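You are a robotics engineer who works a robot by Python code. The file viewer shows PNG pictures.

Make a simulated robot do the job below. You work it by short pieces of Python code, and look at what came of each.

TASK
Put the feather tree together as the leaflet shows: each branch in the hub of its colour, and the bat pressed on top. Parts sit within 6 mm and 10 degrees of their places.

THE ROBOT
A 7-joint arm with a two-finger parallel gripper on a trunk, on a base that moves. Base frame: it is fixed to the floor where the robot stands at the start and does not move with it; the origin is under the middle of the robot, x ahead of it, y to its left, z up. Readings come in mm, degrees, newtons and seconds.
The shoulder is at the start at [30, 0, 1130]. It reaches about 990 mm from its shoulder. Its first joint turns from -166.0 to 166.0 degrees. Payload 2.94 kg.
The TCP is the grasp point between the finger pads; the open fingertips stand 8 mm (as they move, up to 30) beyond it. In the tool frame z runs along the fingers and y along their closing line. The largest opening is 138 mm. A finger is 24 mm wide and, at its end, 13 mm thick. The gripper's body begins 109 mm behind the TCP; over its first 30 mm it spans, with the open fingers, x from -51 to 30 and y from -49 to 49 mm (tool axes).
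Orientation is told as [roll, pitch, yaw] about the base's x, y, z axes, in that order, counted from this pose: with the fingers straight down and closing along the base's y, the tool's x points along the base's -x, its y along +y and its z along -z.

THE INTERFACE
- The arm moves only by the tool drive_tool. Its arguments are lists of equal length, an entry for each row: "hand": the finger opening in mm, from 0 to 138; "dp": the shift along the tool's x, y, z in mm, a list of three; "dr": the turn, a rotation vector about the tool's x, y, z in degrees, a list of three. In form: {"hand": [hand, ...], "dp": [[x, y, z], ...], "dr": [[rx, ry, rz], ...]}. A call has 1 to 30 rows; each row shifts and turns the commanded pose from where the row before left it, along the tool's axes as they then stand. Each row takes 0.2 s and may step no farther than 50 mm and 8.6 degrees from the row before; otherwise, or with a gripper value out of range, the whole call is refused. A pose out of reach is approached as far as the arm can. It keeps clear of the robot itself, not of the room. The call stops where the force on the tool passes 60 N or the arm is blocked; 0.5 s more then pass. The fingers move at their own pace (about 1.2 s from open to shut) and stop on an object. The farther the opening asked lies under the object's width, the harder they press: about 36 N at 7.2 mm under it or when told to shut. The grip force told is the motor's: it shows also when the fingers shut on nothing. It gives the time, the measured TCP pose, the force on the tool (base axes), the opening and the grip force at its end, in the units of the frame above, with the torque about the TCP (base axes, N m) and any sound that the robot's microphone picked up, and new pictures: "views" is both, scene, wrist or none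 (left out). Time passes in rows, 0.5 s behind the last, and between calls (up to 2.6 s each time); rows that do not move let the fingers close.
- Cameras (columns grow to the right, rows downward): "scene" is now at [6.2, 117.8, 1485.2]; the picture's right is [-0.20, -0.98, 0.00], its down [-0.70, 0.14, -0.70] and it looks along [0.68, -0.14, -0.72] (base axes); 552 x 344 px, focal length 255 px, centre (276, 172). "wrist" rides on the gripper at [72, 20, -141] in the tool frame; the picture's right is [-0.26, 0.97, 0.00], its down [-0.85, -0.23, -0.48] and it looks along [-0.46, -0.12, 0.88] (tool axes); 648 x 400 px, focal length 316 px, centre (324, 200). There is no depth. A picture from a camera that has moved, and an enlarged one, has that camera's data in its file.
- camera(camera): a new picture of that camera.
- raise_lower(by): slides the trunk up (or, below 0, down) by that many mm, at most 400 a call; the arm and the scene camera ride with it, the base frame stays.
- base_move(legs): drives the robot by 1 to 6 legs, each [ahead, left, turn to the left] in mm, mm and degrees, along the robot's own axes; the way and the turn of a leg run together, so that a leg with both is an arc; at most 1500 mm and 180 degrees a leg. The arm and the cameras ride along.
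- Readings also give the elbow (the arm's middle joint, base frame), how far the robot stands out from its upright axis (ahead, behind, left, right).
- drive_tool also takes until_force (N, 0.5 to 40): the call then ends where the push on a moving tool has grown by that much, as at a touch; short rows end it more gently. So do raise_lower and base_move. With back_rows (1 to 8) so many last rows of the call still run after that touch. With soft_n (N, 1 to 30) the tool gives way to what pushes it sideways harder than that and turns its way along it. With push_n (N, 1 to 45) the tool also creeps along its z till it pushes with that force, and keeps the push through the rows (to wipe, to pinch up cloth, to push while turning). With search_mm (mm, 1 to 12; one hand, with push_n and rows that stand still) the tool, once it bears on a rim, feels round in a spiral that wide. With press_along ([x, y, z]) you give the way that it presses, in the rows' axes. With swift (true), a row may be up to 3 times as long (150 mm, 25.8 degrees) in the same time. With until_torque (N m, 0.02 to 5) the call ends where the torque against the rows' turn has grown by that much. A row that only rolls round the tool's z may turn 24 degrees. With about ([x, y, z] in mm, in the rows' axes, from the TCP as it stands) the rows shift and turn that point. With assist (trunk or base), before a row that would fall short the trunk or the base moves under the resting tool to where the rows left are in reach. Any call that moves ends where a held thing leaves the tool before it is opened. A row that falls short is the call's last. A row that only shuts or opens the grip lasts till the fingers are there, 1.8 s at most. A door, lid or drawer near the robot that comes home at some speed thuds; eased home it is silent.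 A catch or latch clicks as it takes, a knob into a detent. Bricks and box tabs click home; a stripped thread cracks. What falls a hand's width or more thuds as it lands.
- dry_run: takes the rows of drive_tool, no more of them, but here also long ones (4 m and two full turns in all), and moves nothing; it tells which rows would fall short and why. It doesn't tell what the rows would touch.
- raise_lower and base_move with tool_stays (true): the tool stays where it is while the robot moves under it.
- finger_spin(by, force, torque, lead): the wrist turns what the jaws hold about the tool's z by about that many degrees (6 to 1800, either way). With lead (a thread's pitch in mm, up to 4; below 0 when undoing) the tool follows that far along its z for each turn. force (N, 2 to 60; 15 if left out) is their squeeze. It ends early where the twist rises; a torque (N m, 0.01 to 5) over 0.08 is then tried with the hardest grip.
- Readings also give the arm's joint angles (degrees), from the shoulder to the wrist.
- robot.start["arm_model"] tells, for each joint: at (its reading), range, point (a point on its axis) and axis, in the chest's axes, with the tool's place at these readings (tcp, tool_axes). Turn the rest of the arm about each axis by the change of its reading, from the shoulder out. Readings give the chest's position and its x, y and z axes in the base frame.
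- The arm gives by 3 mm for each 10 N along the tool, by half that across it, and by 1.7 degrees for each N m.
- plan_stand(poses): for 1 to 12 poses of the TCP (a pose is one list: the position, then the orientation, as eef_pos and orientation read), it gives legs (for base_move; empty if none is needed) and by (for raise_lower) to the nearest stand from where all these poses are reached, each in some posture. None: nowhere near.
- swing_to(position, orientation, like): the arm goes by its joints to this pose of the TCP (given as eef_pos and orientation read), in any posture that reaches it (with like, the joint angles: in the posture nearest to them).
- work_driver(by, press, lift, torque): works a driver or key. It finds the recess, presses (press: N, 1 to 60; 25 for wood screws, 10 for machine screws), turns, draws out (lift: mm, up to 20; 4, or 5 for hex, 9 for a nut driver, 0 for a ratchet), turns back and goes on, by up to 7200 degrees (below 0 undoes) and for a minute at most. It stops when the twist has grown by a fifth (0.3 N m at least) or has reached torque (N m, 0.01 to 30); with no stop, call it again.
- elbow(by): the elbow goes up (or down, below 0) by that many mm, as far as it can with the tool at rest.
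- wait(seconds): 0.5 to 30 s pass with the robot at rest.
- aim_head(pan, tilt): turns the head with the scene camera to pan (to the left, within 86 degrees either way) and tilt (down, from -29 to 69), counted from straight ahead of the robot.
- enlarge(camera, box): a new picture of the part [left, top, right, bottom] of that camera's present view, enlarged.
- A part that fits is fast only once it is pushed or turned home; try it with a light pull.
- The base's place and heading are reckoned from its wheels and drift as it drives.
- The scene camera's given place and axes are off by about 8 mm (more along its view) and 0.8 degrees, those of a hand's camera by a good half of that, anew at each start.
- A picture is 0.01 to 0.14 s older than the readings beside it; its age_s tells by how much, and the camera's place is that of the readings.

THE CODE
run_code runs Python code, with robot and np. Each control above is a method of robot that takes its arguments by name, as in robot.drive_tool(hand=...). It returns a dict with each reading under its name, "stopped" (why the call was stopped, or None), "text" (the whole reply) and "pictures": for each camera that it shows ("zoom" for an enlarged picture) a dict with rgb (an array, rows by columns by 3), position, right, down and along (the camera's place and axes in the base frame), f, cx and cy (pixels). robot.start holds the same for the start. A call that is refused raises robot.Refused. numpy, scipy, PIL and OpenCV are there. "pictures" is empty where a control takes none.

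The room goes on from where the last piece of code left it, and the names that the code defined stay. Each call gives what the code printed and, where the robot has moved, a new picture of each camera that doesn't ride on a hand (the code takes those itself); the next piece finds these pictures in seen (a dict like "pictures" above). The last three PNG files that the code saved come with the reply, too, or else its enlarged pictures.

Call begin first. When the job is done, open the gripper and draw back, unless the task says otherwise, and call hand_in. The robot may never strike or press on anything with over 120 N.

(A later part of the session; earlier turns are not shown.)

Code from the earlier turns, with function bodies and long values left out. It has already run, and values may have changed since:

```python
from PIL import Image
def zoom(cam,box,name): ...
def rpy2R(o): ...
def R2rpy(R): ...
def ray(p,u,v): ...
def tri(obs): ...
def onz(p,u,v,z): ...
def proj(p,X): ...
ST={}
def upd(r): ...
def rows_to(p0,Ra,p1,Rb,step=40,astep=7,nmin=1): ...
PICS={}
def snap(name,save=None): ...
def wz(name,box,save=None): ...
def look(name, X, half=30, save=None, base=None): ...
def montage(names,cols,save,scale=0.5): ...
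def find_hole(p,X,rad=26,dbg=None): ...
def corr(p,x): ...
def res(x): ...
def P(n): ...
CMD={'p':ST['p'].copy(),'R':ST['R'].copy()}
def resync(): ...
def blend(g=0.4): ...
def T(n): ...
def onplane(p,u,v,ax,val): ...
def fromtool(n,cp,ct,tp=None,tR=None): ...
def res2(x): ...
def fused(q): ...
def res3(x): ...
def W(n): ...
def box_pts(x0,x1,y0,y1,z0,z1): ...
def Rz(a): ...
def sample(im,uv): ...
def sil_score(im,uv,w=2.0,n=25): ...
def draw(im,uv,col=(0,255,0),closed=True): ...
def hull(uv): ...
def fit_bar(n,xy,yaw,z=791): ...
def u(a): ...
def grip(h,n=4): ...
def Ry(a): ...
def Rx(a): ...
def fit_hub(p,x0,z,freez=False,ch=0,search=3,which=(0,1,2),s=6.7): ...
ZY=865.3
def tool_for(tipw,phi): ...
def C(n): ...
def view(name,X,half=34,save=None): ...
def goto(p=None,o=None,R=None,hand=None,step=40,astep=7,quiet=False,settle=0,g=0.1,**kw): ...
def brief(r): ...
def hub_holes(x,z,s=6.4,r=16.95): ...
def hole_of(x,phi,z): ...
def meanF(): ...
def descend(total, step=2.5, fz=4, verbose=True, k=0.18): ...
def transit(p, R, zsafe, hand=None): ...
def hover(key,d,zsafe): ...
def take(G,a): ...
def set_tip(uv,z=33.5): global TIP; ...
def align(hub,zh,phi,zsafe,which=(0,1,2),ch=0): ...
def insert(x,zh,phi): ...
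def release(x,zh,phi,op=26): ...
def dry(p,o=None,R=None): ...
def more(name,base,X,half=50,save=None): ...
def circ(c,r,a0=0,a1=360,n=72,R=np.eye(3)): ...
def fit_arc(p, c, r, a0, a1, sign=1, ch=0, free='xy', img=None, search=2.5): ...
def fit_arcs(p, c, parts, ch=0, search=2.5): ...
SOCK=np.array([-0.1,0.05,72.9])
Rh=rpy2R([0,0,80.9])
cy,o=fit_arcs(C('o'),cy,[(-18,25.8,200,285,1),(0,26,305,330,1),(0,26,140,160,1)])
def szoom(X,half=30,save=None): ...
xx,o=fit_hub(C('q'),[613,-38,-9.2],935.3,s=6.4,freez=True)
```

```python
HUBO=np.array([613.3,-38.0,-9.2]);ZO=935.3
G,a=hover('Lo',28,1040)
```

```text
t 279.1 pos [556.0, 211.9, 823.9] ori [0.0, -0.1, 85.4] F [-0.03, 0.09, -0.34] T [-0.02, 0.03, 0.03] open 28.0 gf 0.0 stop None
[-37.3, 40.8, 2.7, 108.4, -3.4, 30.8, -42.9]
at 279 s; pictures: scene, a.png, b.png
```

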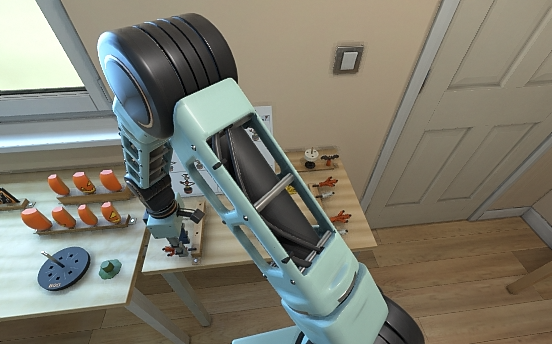

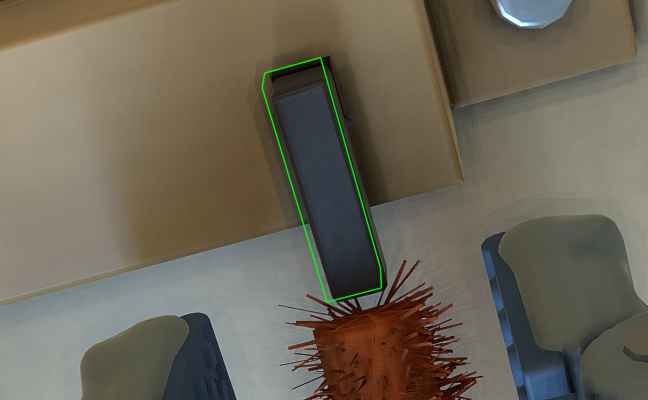

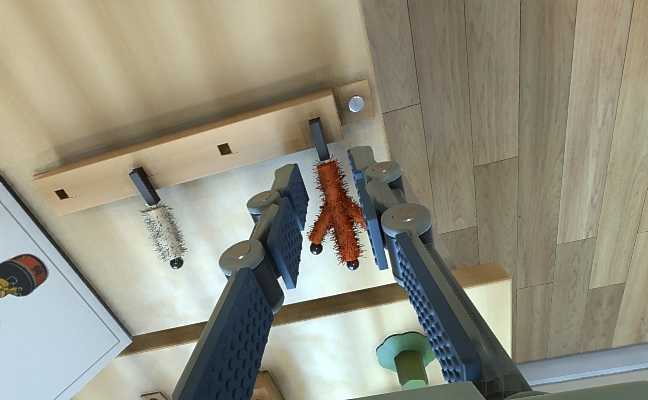

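```python
take(G+0.55*u(a+90),a)
```

```text
t 280.8 pos [555.3, 211.6, 806.5] ori [0.0, -0.1, 85.4] F [-0.27, -0.22, -0.18] T [-0.01, 0.0, -0.01] open 15.2 gf 0.1 stop None
t 282.4 pos [555.3, 211.5, 806.5] ori [0.0, -0.1, 85.4] F [0.13, -0.12, -0.13] T [0.01, 0.0, 0.0] open 6.1 gf 34.6 stop None
  lift [-0.21, -0.34, -0.17] 6.1
  lift [-0.01, 0.16, 0.03] 6.1
  lift [-0.13, -0.56, -0.19] 6.1
  lift [0.35, 0.06, 0.1] 6.1
at 288 s; pictures: scene, a.png, b.png
```

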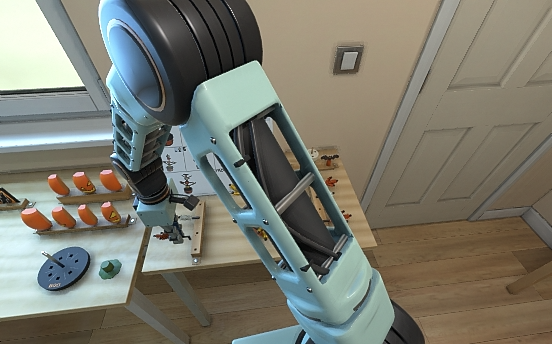

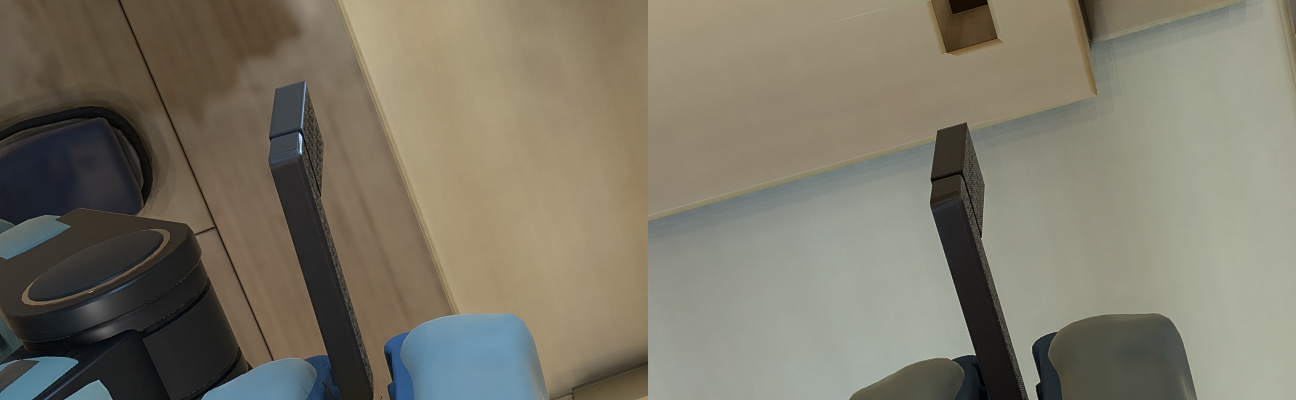

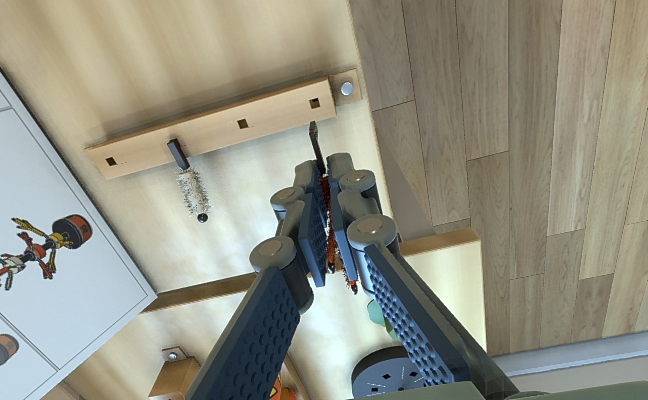

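```python
set_tip((304,127))
phi=110.8;x=align(HUBO,ZO,phi,1050)
```

```text
TIP [28.11  0.13 33.5 ]
10 hub [612.69 -38.03  -9.12] [612.71 -37.94  -9.1  934.72] off [ -0.63  -0.04 -10.  ] [0.01, -0.21, -0.11]
3 hub [612.67 -38.43  -9.56] [612.68 -38.32  -9.53 934.68] off [ 0.1  -0.35 -3.  ] [0.18, 0.0, 0.32]
[-12.3, 17.3, -1.0, 116.8, 3.2, 46.3, -101.8]
at 294 s; pictures: scene, a.png, b.png
```

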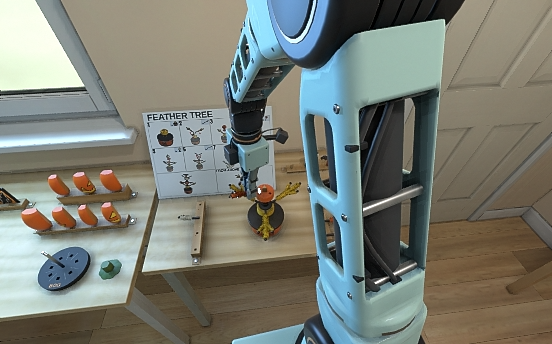

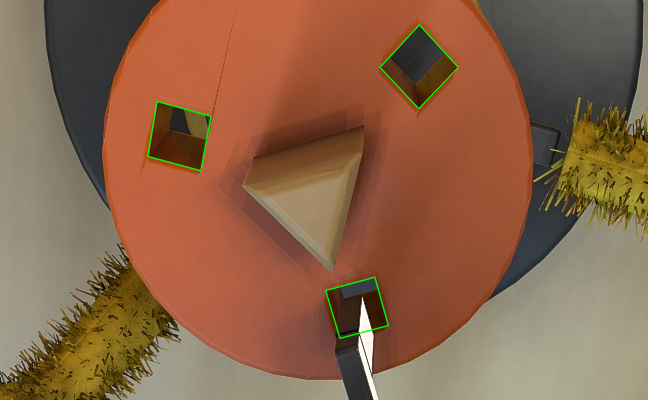

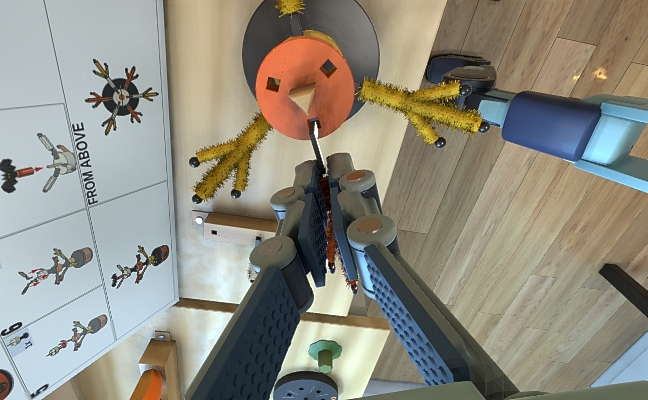

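```python
d=insert(x,ZO,phi)
if d<-15: release(x,ZO,phi)
```

```text
z 969.9 F [-0.1  -0.07 -0.17] T [-0.01, -0.01, 0.05] 
  z 967.9 F [-0.06  0.27  0.19] T [0.0, 0.03, 0.0] 
  z 965.9 F [-0.2  -0.13 -0.34] T [0.0, -0.03, -0.04] 
  z 963.9 F [-0.04 -0.12 -0.32] T [0.04, 0.01, 0.0] 
  z 961.9 F [-0.2  -0.14 -0.01] T [0.02, -0.02, -0.03] 
  z 959.9 F [-0.05  0.21 -0.05] T [-0.02, 0.0, 0.02] 
  z 957.9 F [ 0.13 -0.11  0.08] T [-0.02, 0.01, 0.01] 
  z 956.9 F [ 0.15 -0.13 -0.05] T [-0.03, 0.01, -0.01] 
  z 955.9 F [ 0.22 -0.13 -0.51] T [-0.01, 0.01, 0.04] 
  z 954.9 F [ 0.18 -0.07 -0.02] T [0.01, 0.01, -0.03] 
  z 953.9 F [-0.05  0.32  0.48] T [-0.03, 0.02, 0.0] 
  z 952.9 F [-0.03  0.73  2.67] T [-0.07, -0.02, 0.03] 
  z 952.1 F [-0.19  0.97  4.9 ] T [-0.09, -0.05, -0.03] 
tip depth -17.799999999999955
t 310.6 pos [597.7, 2.6, 953.5] ori [-0.1, -1.9, 110.6] F [0.34, 0.04, 0.33] T [0.03, -0.01, 0.0] open 25.8 gf 0.0 stop None
at 312 s; pictures: scene, a.png, b.png, c.png
```

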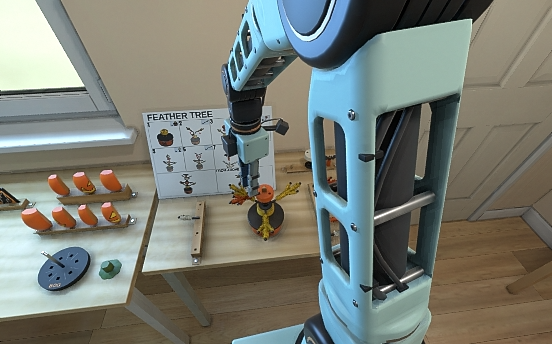

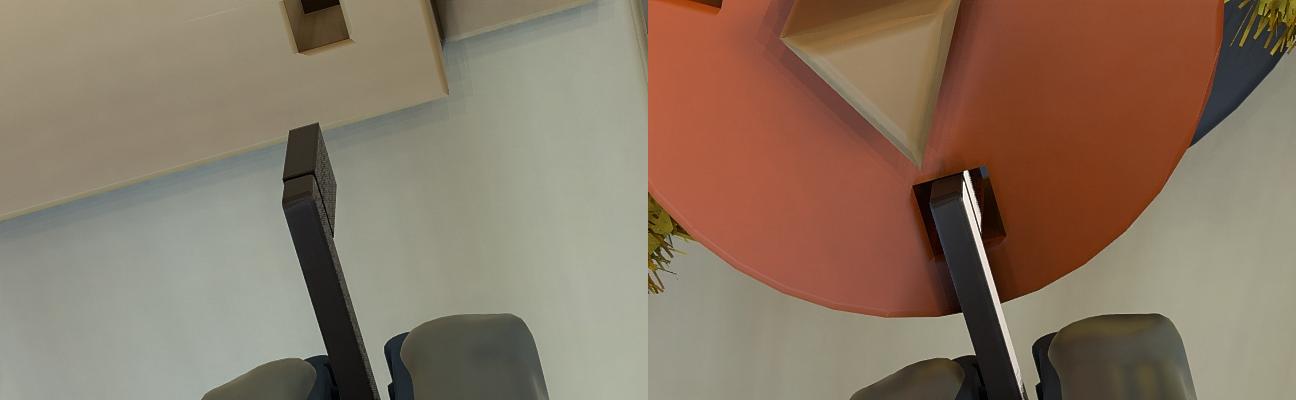

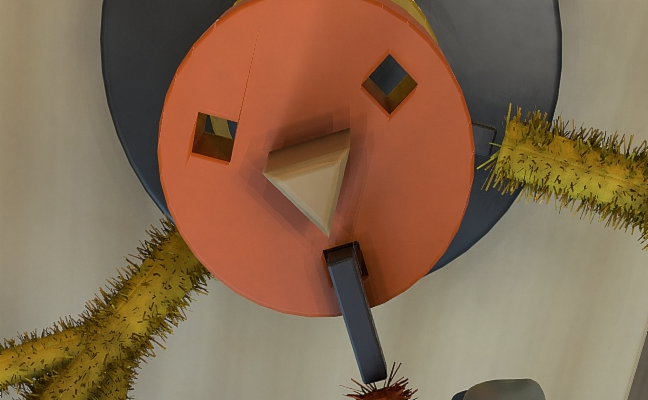

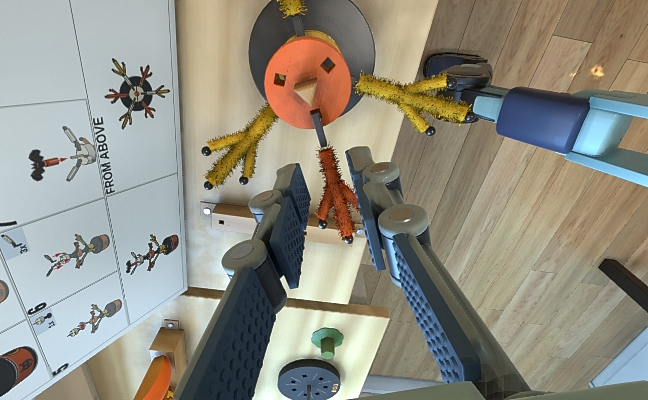

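```python
G,a=hover('Ro2',28,1050)
```

```text
t 324.1 pos [720.5, -258.7, 825.1] ori [0.0, 0.2, -94.5] F [0.27, -0.04, -0.26] T [0.03, 0.01, -0.01] open 28.1 gf 0.1 stop None
[-2.6, 54.0, -30.5, 89.4, 34.8, 46.3, 52.4]
at 324 s; pictures: scene, a.png, b.png
```

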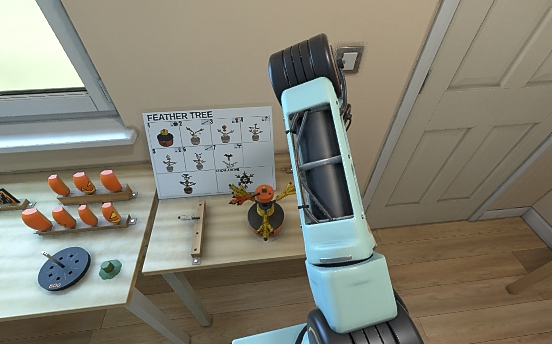

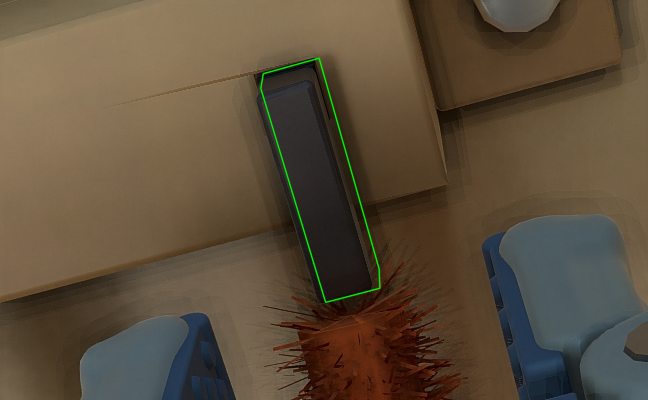

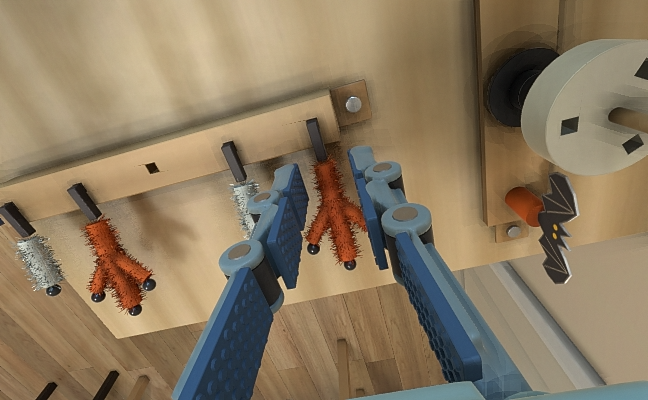

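```python
take(G-0.5*u(a+90),a)
```

```text
t 326.5 pos [720.6, -258.2, 806.6] ori [0.0, 0.2, -94.5] F [-0.14, 0.06, 0.02] T [0.02, 0.0, 0.0] open 15.4 gf 0.0 stop None
t 328.1 pos [720.6, -258.2, 806.6] ori [0.0, 0.3, -94.5] F [0.0, -0.07, 0.01] T [-0.03, 0.04, -0.04] open 6.0 gf 34.9 stop None
  lift [-0.09, -0.17, -0.01] 6.0
  lift [-0.02, -0.14, -0.23] 6.0
  lift [0.35, 0.49, 0.04] 6.0
  lift [-0.24, -0.28, -0.27] 6.0
at 333 s; pictures: scene, a.png, b.png
```

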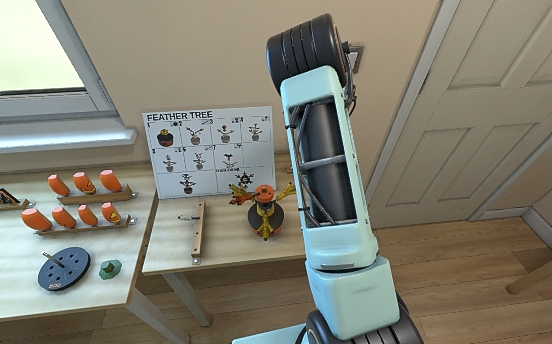

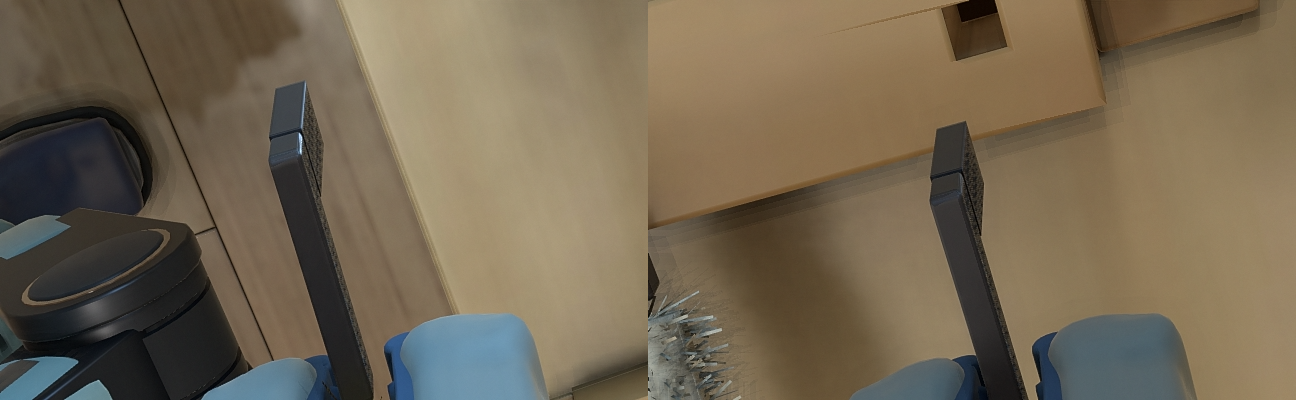

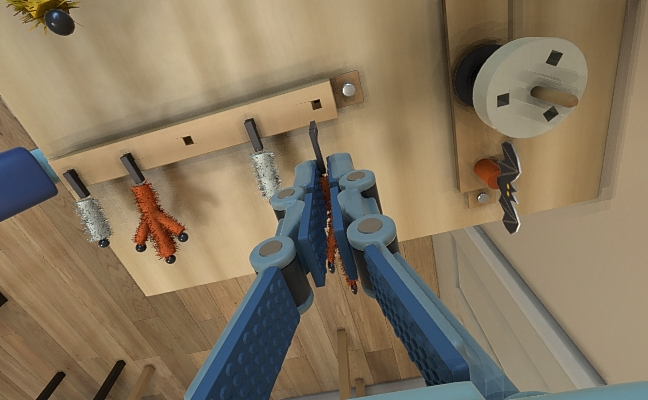

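```python
set_tip((303,125))
phi=-9.2;x=align(HUBO,ZO,phi,1050)
```

```text
TIP [28.31  0.1  33.5 ]
10 hub [612.35 -37.41  -9.38] [612.27 -37.34  -9.27 935.78] off [ -0.96   0.54 -10.  ] [0.03, 0.04, 0.18]
3 hub [612.44 -36.84  -9.51] [612.37 -36.78  -9.57 935.73] off [ 0.08  0.53 -3.  ] [0.24, 0.0, -0.08]
[-23.7, 23.5, -21.6, 109.2, 10.6, 47.1, 6.1]
at 342 s; pictures: scene, a.png, b.png
```

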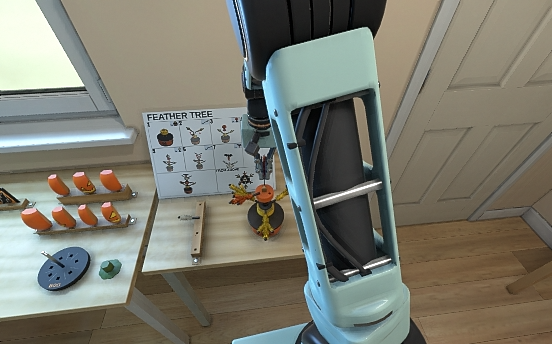

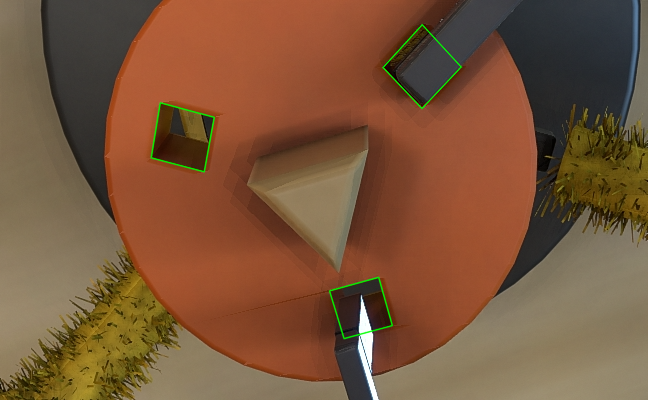

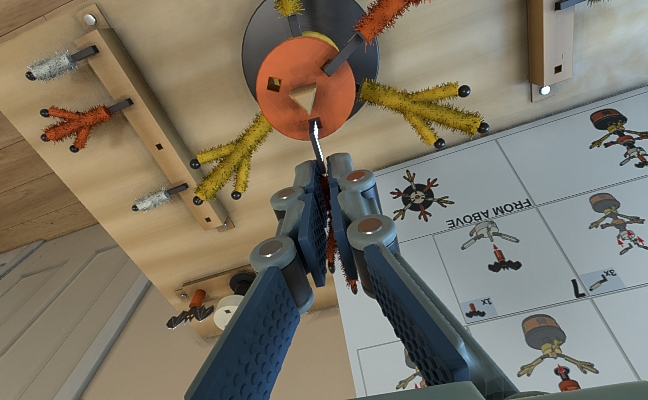

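```python
d=insert(x,ZO,phi)
if d<-15: release(x,ZO,phi)
```

```text
z 969.9 F [ 0.3  -0.05  0.02] T [0.0, 0.0, 0.04] 
  z 967.9 F [-0.17  0.34  0.02] T [0.0, 0.0, -0.03] 
  z 965.9 F [-0.05  0.14 -0.22] T [0.0, -0.01, 0.0] 
  z 963.9 F [ 0.15 -0.09 -0.08] T [-0.06, -0.03, 0.0] 
  z 961.9 F [-0.14 -0.09  0.06] T [-0.02, -0.03, 0.0] 
  z 959.9 F [ 0.07 -0.08 -0.06] T [0.01, -0.01, 0.01] 
  z 957.9 F [0.24 0.23 0.24] T [-0.04, 0.01, 0.02] 
  z 956.9 F [-0.16  0.06  0.17] T [0.01, -0.01, -0.02] 
  z 955.9 F [ 0.07 -0.05 -0.33] T [-0.04, 0.04, 0.0] 
  z 954.9 F [ 0.4  -0.06  0.83] T [0.01, 0.03, 0.01] 
  z 953.9 F [ 0.77 -0.29  2.8 ] T [0.0, 0.03, 0.02] 
  z 953.1 F [ 0.99 -0.97  4.55] T [0.02, 0.12, -0.01] 
tip depth -16.799999999999955
t 357.2 pos [657.6, -44.7, 955.2] ori [-0.1, -2.3, -9.2] F [0.11, 0.01, 0.53] T [0.02, -0.01, 0.04] open 26.1 gf 0.1 stop None
at 359 s; pictures: scene, a.png, b.png, c.png
```

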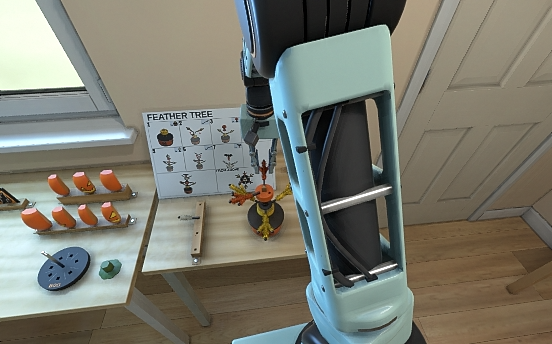

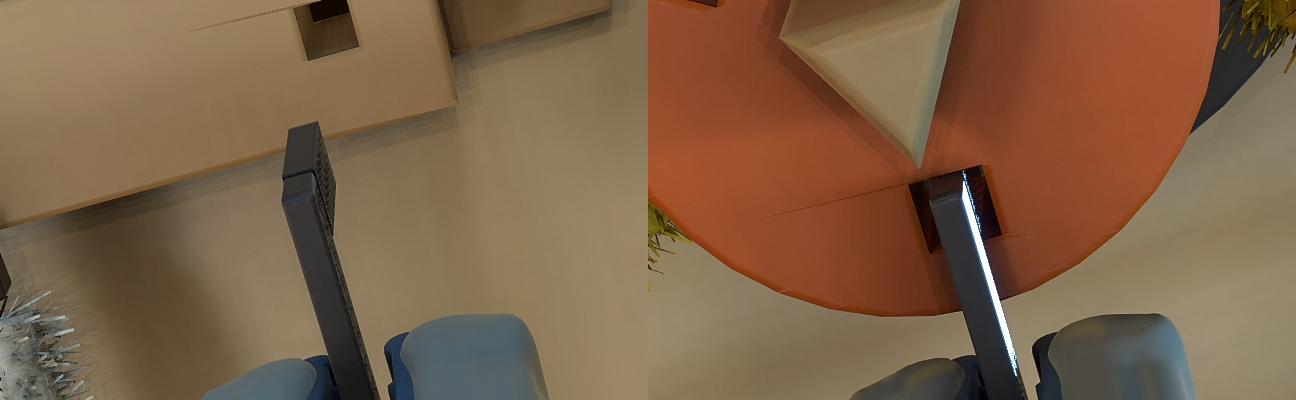

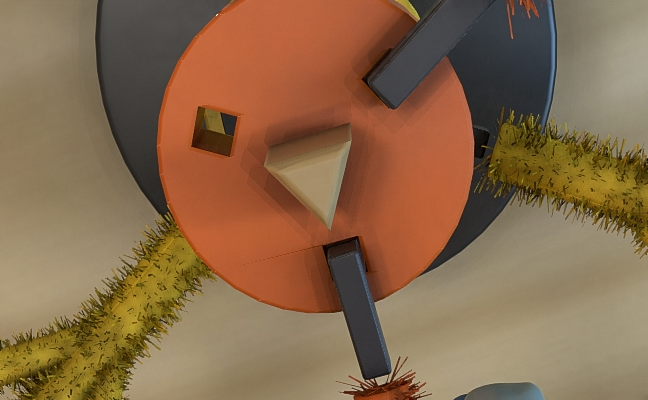

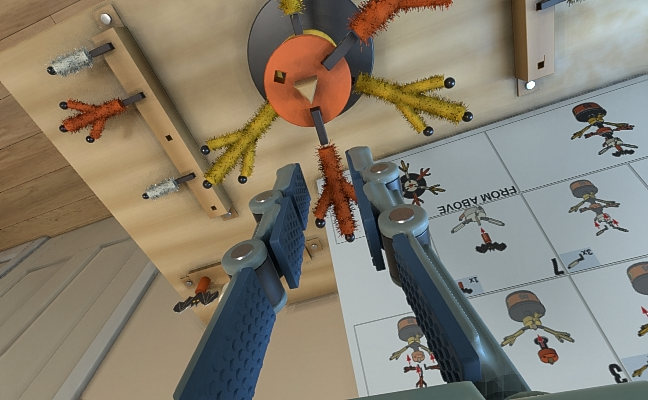

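```python
G,a=hover('Ro1',28,1050)
```

```text
t 366.0 pos [569.1, -244.2, 824.4] ori [0.1, -0.1, -94.7] F [0.2, 0.18, -0.08] T [0.02, 0.02, 0.0] open 28.1 gf 0.1 stop None
[0.0, 38.4, -26.5, 121.3, 36.1, 28.0, 40.7]
at 366 s; pictures: scene, a.png, b.png
```

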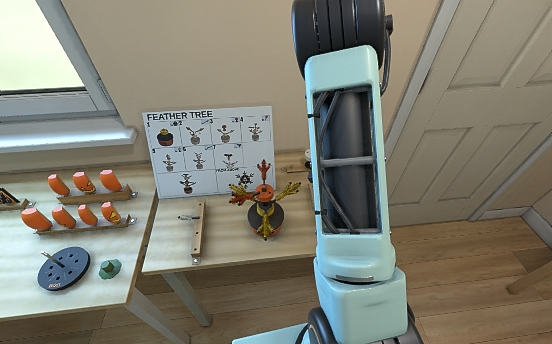

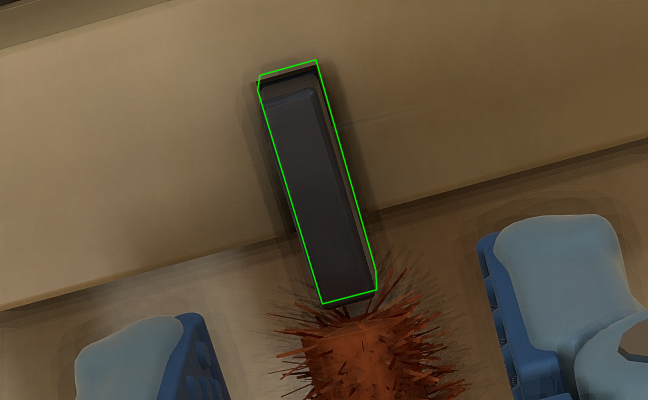

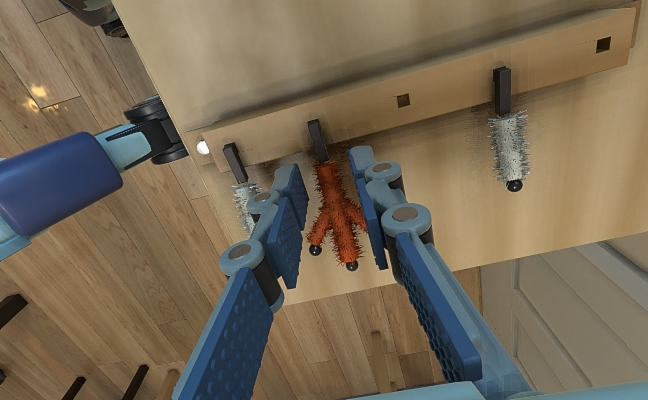

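```python
take(G-0.3*u(a+90)+0.7*u(a),a)
```

```text
t 367.9 pos [569.6, -246.8, 805.1] ori [0.0, -0.1, -94.7] F [-0.39, -0.14, 0.17] T [-0.01, -0.01, 0.01] open 15.3 gf 0.7 stop None
t 369.5 pos [569.5, -246.8, 805.1] ori [0.0, -0.1, -94.7] F [0.08, 0.09, 0.08] T [-0.02, -0.02, -0.01] open 6.0 gf 34.5 stop None
  lift [0.05, 0.06, -0.29] 6.0
  lift [-0.26, -0.66, -0.39] 6.0
  lift [-0.5, -0.14, 0.16] 6.0
  lift [0.16, -0.18, 0.01] 6.0
at 375 s; pictures: scene, a.png, b.png
```

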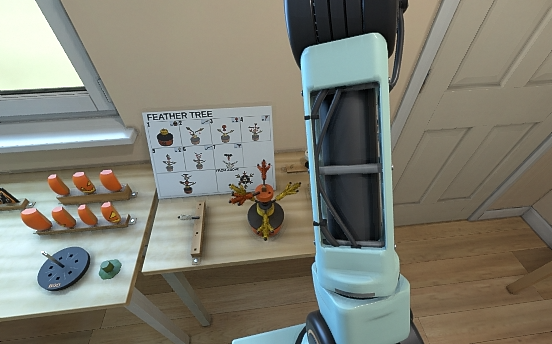

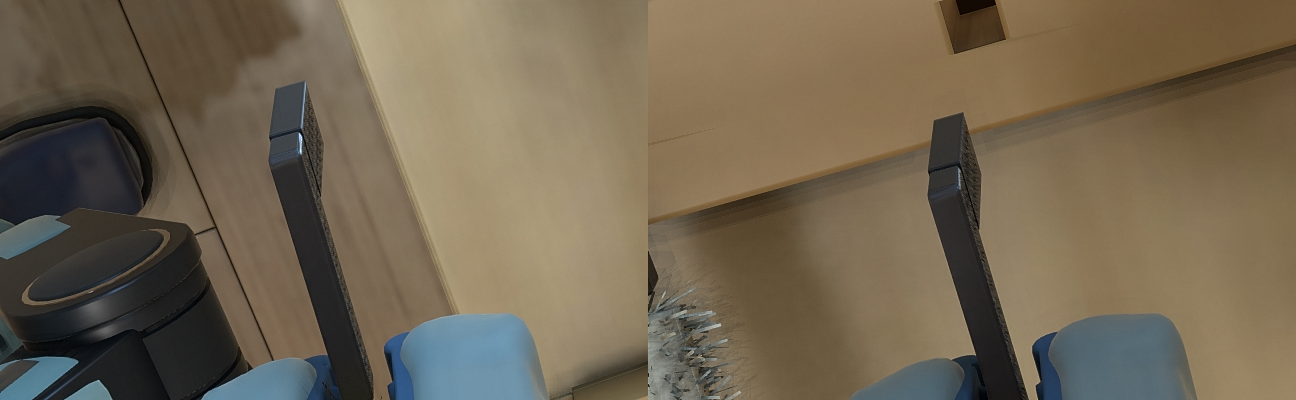

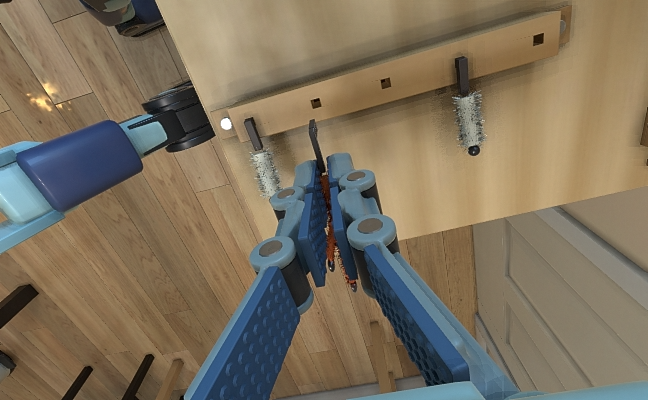

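```python
set_tip((300,117))
phi=-129.2;x=align(HUBO,ZO,phi,1050)
```

```text
TIP [29.07  0.04 33.5 ]
10 hub [614.08 -36.78  -9.72] [614.19 -36.75  -9.66 936.16] off [  0.66   1.31 -10.  ] [0.07, -0.32, -0.27]
3 hub [614.41 -36.85  -9.5 ] [614.17 -36.92  -9.47 933.85] off [ 0.38 -0.11 -3.  ] [0.52, 0.0, -0.06]
[-38.7, 18.8, -39.9, 120.0, 13.5, 47.6, 120.7]
at 381 s; pictures: scene, a.png, b.png
```

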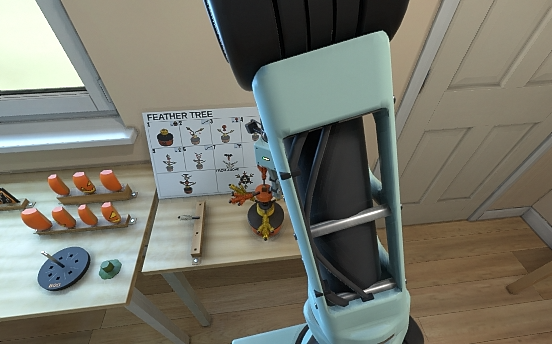

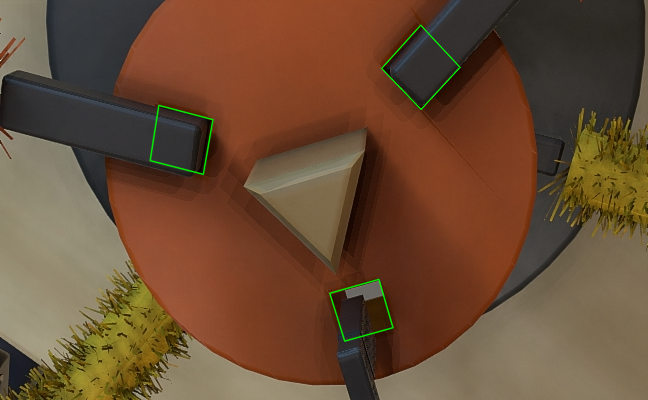

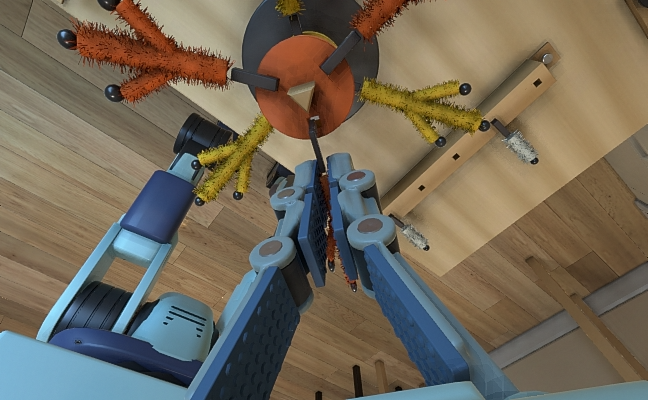

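```python
d=insert(x,ZO,phi)
if d<-15: release(x,ZO,phi)
```

```text
z 969.9 F [ 0.08 -0.01 -0.3 ] T [0.05, 0.01, 0.0] 
  z 967.9 F [-0.08  0.25 -0.48] T [0.03, -0.01, 0.0] 
  z 965.9 F [ 0.07 -0.35 -0.13] T [-0.03, 0.01, -0.02] 
  z 963.9 F [ 0.01 -0.31 -0.08] T [-0.02, 0.0, 0.04] 
  z 961.9 F [-0.34 -0.34 -0.07] T [0.01, -0.01, -0.02] 
  z 959.9 F [-0.02  0.05  0.22] T [-0.01, -0.02, 0.0] 
  z 957.9 F [-0.14 -0.37 -0.05] T [-0.02, 0.01, -0.01] 
  z 956.9 F [-0.45  0.09 -0.29] T [-0.02, 0.02, -0.01] 
  z 955.9 F [ 0.   -0.05  0.26] T [0.01, -0.02, 0.01] 
  z 954.9 F [ 0.06 -0.55  1.09] T [0.04, -0.03, -0.02] 
  z 953.9 F [-0.71 -0.96  1.97] T [-0.02, 0.05, 0.02] 
  z 953.1 F [-0.72 -1.97  4.15] T [0.01, -0.04, 0.01] 
tip depth -16.799999999999955
t 397.5 pos [584.3, -71.2, 953.8] ori [0.3, -2.4, -129.5] F [-0.34, -0.3, 1.22] T [0.02, 0.0, -0.04] open 25.7 gf 0.0 stop None
at 399 s; pictures: scene, a.png, b.png, c.png
```

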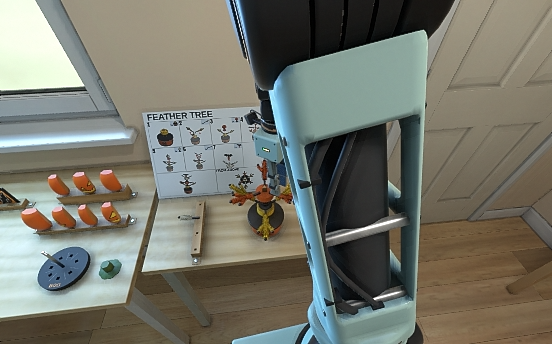

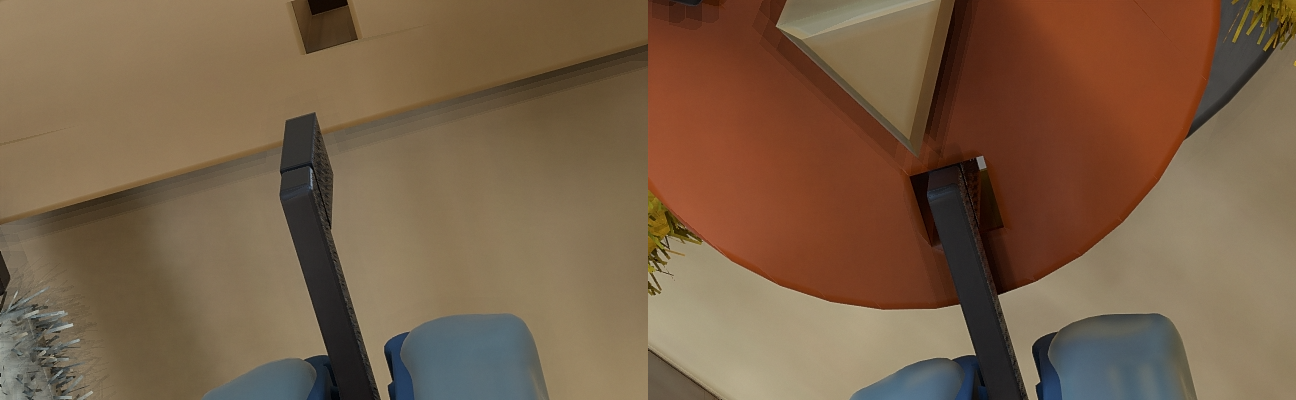

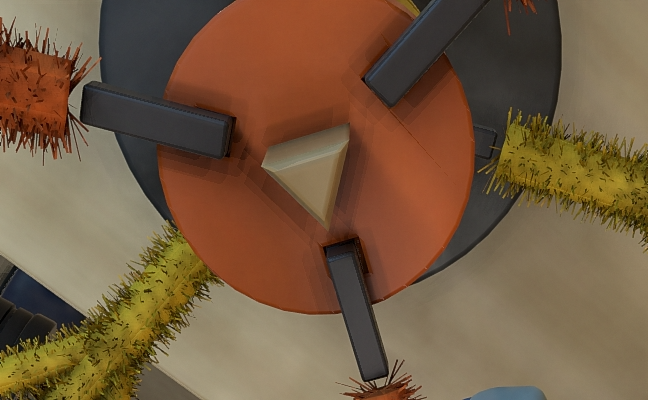

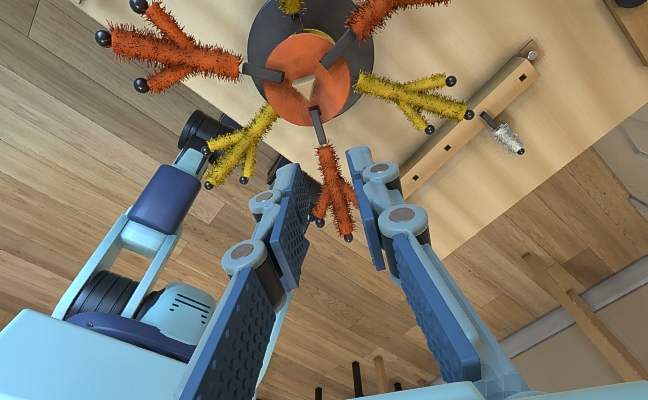

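```python
transit([740,-250,0],rpy2R([0,0,85.5]),1050,hand=72)
goto([800,-255,960],[0,0,85.5],quiet=True)
goto([840.3,-254.9,930],[0,0,85.5],step=20,quiet=True)
goto([840.3,-254.9,885],[0,0,85.5],step=12,settle=2)
view('m',[840.3,-254.9,835],half=50)
xo,o=fit_hub(C('m'),[840.3,-254.9,175.5],839.0,s=6.4);print(xo,fit_hub(C('m'),xo,839.3,s=6.4,freez=True)[0],ST['r']['joint angles'])
Image.fromarray(o).save('a.png');Image.fromarray(PICS['m_f']['rgb']).save('b.png')
```

```text
t 411.5 pos [840.8, -254.8, 885.6] ori [0.3, 0.0, 85.6] F [0.56, -0.45, -0.04] T [0.01, 0.02, -0.03] open 72.1 gf 0.1 stop None
[ 840.41 -254.88  175.42] [ 840.47 -254.7   175.43  838.49] [12.6, 62.1, -4.4, 52.1, 4.3, 66.1, -101.9]
at 412 s; pictures: scene, a.png, b.png
```

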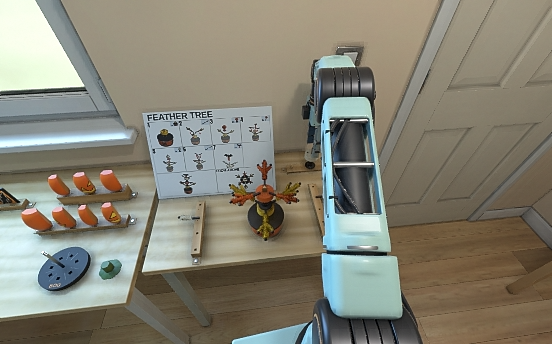

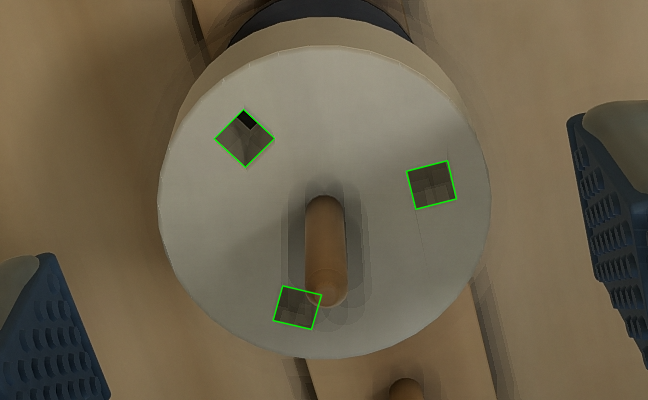

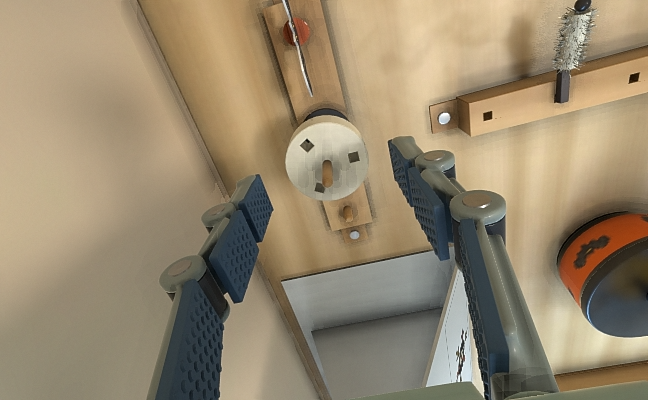

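```python
more('bt','m',[834,-329.3,815],half=56,save='b.png')
Gh=np.array([xo[0],xo[1],841.])
goto(Gh,[0,0,85.5],step=8,settle=2,g=0.05,quiet=True)
grip(57,3);r=grip(44,5)
view('m2',[xo[0],xo[1],825],half=56)
xt,o=fit_hub(T('m2'),[0,0,90],2.5,s=6.4,freez=True);print('hub in tool',xt)
wz('n0',[240,105,418,215])
for dz in (3,5,6,8,18):
    r=goto(CMD['p']+[0,0,dz],step=3,settle=3,g=0.05,quiet=True);print('  lift',r['mean force'],r['opening'],r.get('sound',''))
    if np.linalg.norm(r['mean force'])>10: print('HIGH');break
else:
    goto(CMD['p']+[0,0,50],step=15,quiet=True)
    goto(CMD['p']+[-45,0,10],step=15,settle=2,quiet=True)
    snap('n_f');wz('n1',[240,105,418,215])
    cf,_=fit_arc(T('n1'),[xt[0],xt[1],xt[3]+63.3],21,-35,55,sign=-1);print('flange',cf)
    montage([o,'n0','n1','n_f'],2,'a.png',1)
```

```text
t 414.7 pos [840.9, -254.3, 841.2] ori [0.3, 0.0, 85.6] F [-0.06, 0.04, -0.03] T [0.0, 0.0, 0.0] open 57.0 gf 0.0 stop None
t 416.3 pos [840.7, -253.9, 840.2] ori [0.3, 0.0, 85.6] F [0.05, 0.08, -0.04] T [-0.01, 0.01, 0.01] open 51.1 gf 27.7 stop None
hub in tool [ 0.38 -0.06 90.16  2.79]
  lift [0.03, -0.61, -0.36] 51.1 
  lift [-0.01, 0.16, -0.59] 51.1 
  lift [0.04, -0.18, -0.65] 51.1 
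  lift [-0.25, 0.0, -0.29] 51.1 
  lift [0.02, 0.27, -0.48] 51.1 
flange [-0.58 -0.14 66.09]
at 426 s; pictures: scene, b.png, a.png
```

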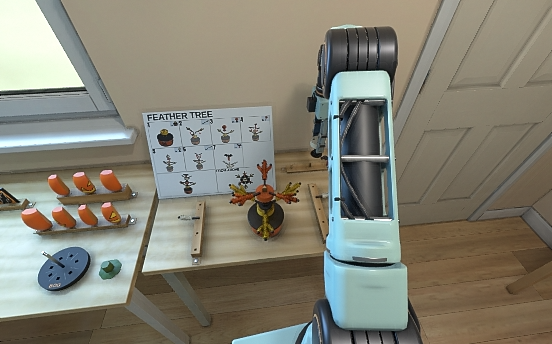

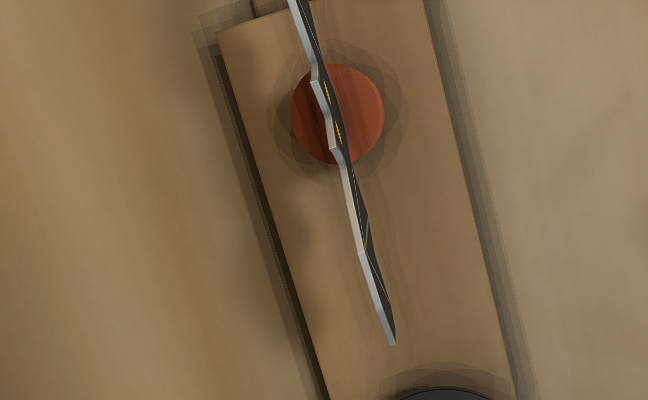

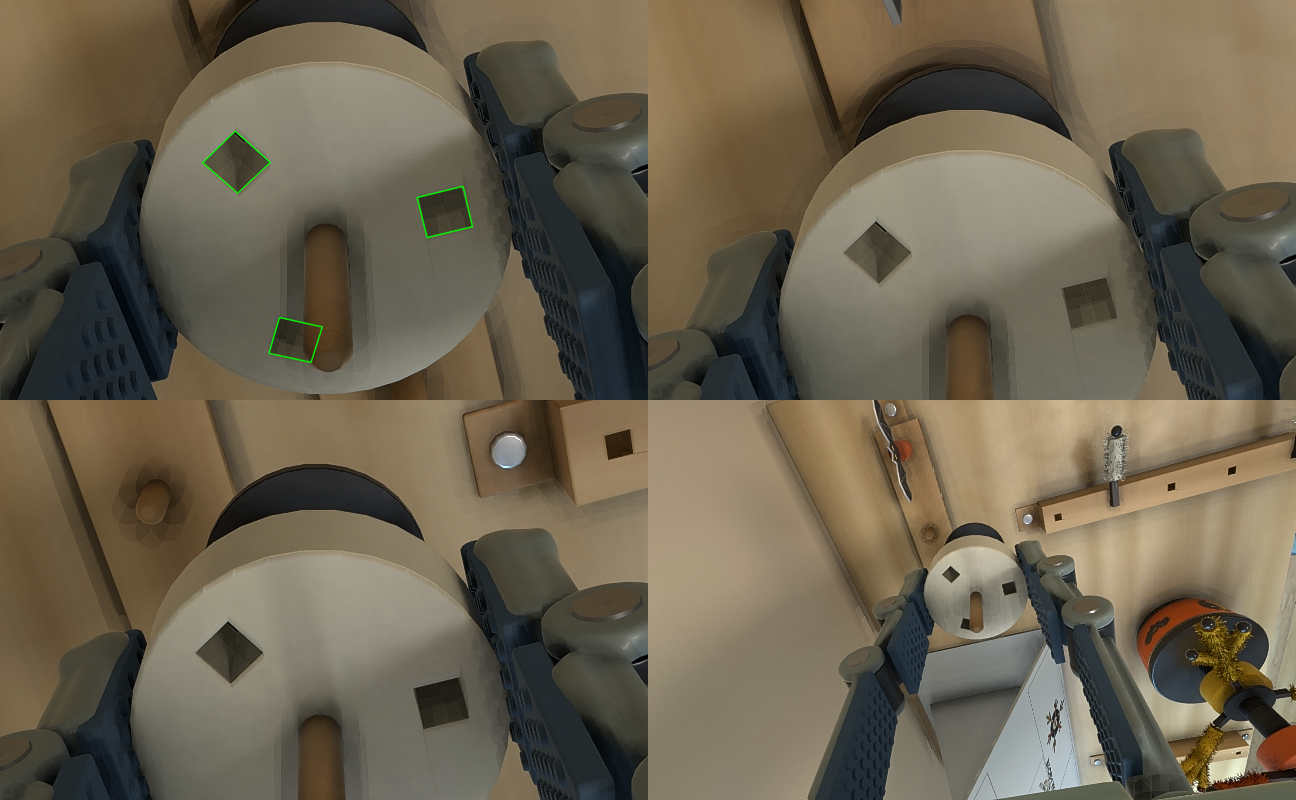

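```python
SOCK=np.array([-0.35,-0.1,72.8]);Rh=rpy2R([0,0,80.9])
transit([613.3,-38,0],Rh,1085)
goto(np.array([613.3,-38,ZO+32])-Rh@SOCK,R=Rh,step=12,settle=2)
view('o',[613.1,-50,940],half=46)
OP=[(-18,25.8,255,300,1),(0,26,305,330,1),(0,26,145,205,1)]
img=PICS['o']['rgb'].astype(float);PICS['o2']=dict(PICS['o']);PICS['o2']['rgb']=np.clip(np.stack([img[:,:,0]-img[:,:,1]+20]*3,-1)*2,0,255).astype(np.uint8)
cy,o=fit_arcs(C('o2'),[613.3,-38,ZO],OP);print('orange',cy,'socket',CMD['p']+CMD['R']@SOCK)
montage([o,'o'],2,'a.png',1)
```

```text
t 430.5 pos [612.3, -37.6, 1038.7] ori [0.0, 0.0, 80.9] F [-0.32, 0.03, -0.53] T [-0.01, 0.01, 0.0] open 51.1 gf 28.2 stop None
orange [613.23 -37.29 935.3 ] socket [613.22 -37.93 967.16]
at 431 s; pictures: scene, a.png
```

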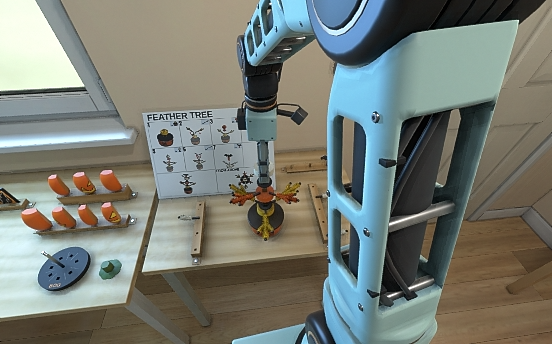

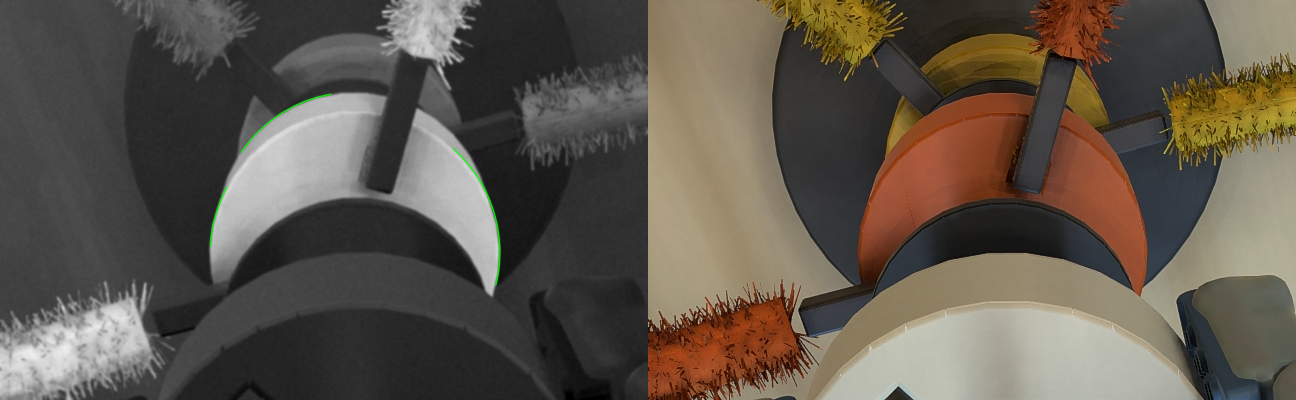

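```python
goto(np.array([cy[0],cy[1]-0.2,ZO+19])-Rh@SOCK,R=Rh,step=6,settle=2,g=0,quiet=True)
view('o',[613.1,-50,940],half=46)
img=PICS['o']['rgb'].astype(float);PICS['o2']=dict(PICS['o']);PICS['o2']['rgb']=np.clip(np.stack([img[:,:,0]-img[:,:,1]+20]*3,-1)*2,0,255).astype(np.uint8)
cy,o=fit_arcs(C('o2'),cy,[(-18,25.8,255,300,1),(0,26,305,330,1),(0,26,160,205,1)]);print('orange',cy,'socket',CMD['p']+CMD['R']@SOCK)
montage([o,'o'],2,'a.png',1)
goto(np.array([cy[0],cy[1]-0.2,ZO+18])-Rh@SOCK,R=Rh,settle=2,g=0,quiet=True)
F=descend(10,step=1.5,fz=4)
print('socket bottom above hub',(CMD['p']+CMD['R']@SOCK)[2]-ZO)
if F[2]<4:
    F=descend(13,step=1.5,fz=7)
    print('socket bottom above hub',(CMD['p']+CMD['R']@SOCK)[2]-ZO,ST['p'])
view('o',[613.1,-50,940],half=46,save='b.png');
```

```text
orange [612.68 -37.11 935.3 ] socket [613.23 -37.49 954.3 ]
  z 1024.6 F [-0.14 -0.15 -0.17] T [0.01, 0.01, 0.05] 
  z 1023.1 F [ 0.11  0.21 -0.22] T [-0.02, -0.01, 0.01] 
  z 1021.6 F [ 0.13 -0.35 -0.42] T [-0.04, -0.03, -0.01] 
  z 1020.1 F [ 0.41  0.18 -0.17] T [0.01, 0.0, 0.02] 
  z 1018.6 F [ 0.11 -0.04 -0.39] T [0.04, -0.01, 0.03] 
  z 1017.1 F [ 0.08  0.04 -0.27] T [-0.04, 0.01, -0.01] 
  z 1016.1 F [ 0.07  0.19 -0.09] T [0.03, -0.01, 0.01] 
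socket bottom above hub 8.0
  z 1014.6 F [ 0.09  0.2  -0.7 ] T [0.03, -0.01, 0.01] 
  z 1013.1 F [ 0.16  0.12 -0.48] T [0.01, 0.0, -0.01] 
  z 1011.6 F [-0.16  0.26 -0.04] T [-0.04, 0.0, 0.03] 
  z 1010.1 F [ 0.18 -0.29 -0.53] T [0.01, -0.01, -0.01] 
  z 1008.6 F [-0.24 -0.19 -0.55] T [0.02, 0.04, 0.02] 
  z 1007.1 F [ 0.05  0.13 -0.24] T [0.0, 0.01, 0.01] 
  z 1005.6 F [ 0.09 -0.03  2.94] T [-0.02, 0.03, -0.02] 
  z 1004.8 F [ 0.19 -0.14  4.68] T [0.03, 0.03, -0.01] 
   BIG err [ 0.57 -0.06  5.4   0.    0.    0.  ]
  z 1004.0 F [-0.39  0.42  7.16] T [0.01, 0.05, -0.01] 
socket bottom above hub -4.099999999999909 [ 613.1  -37.7 1009.4]
at 452 s; pictures: scene, a.png, b.png
```

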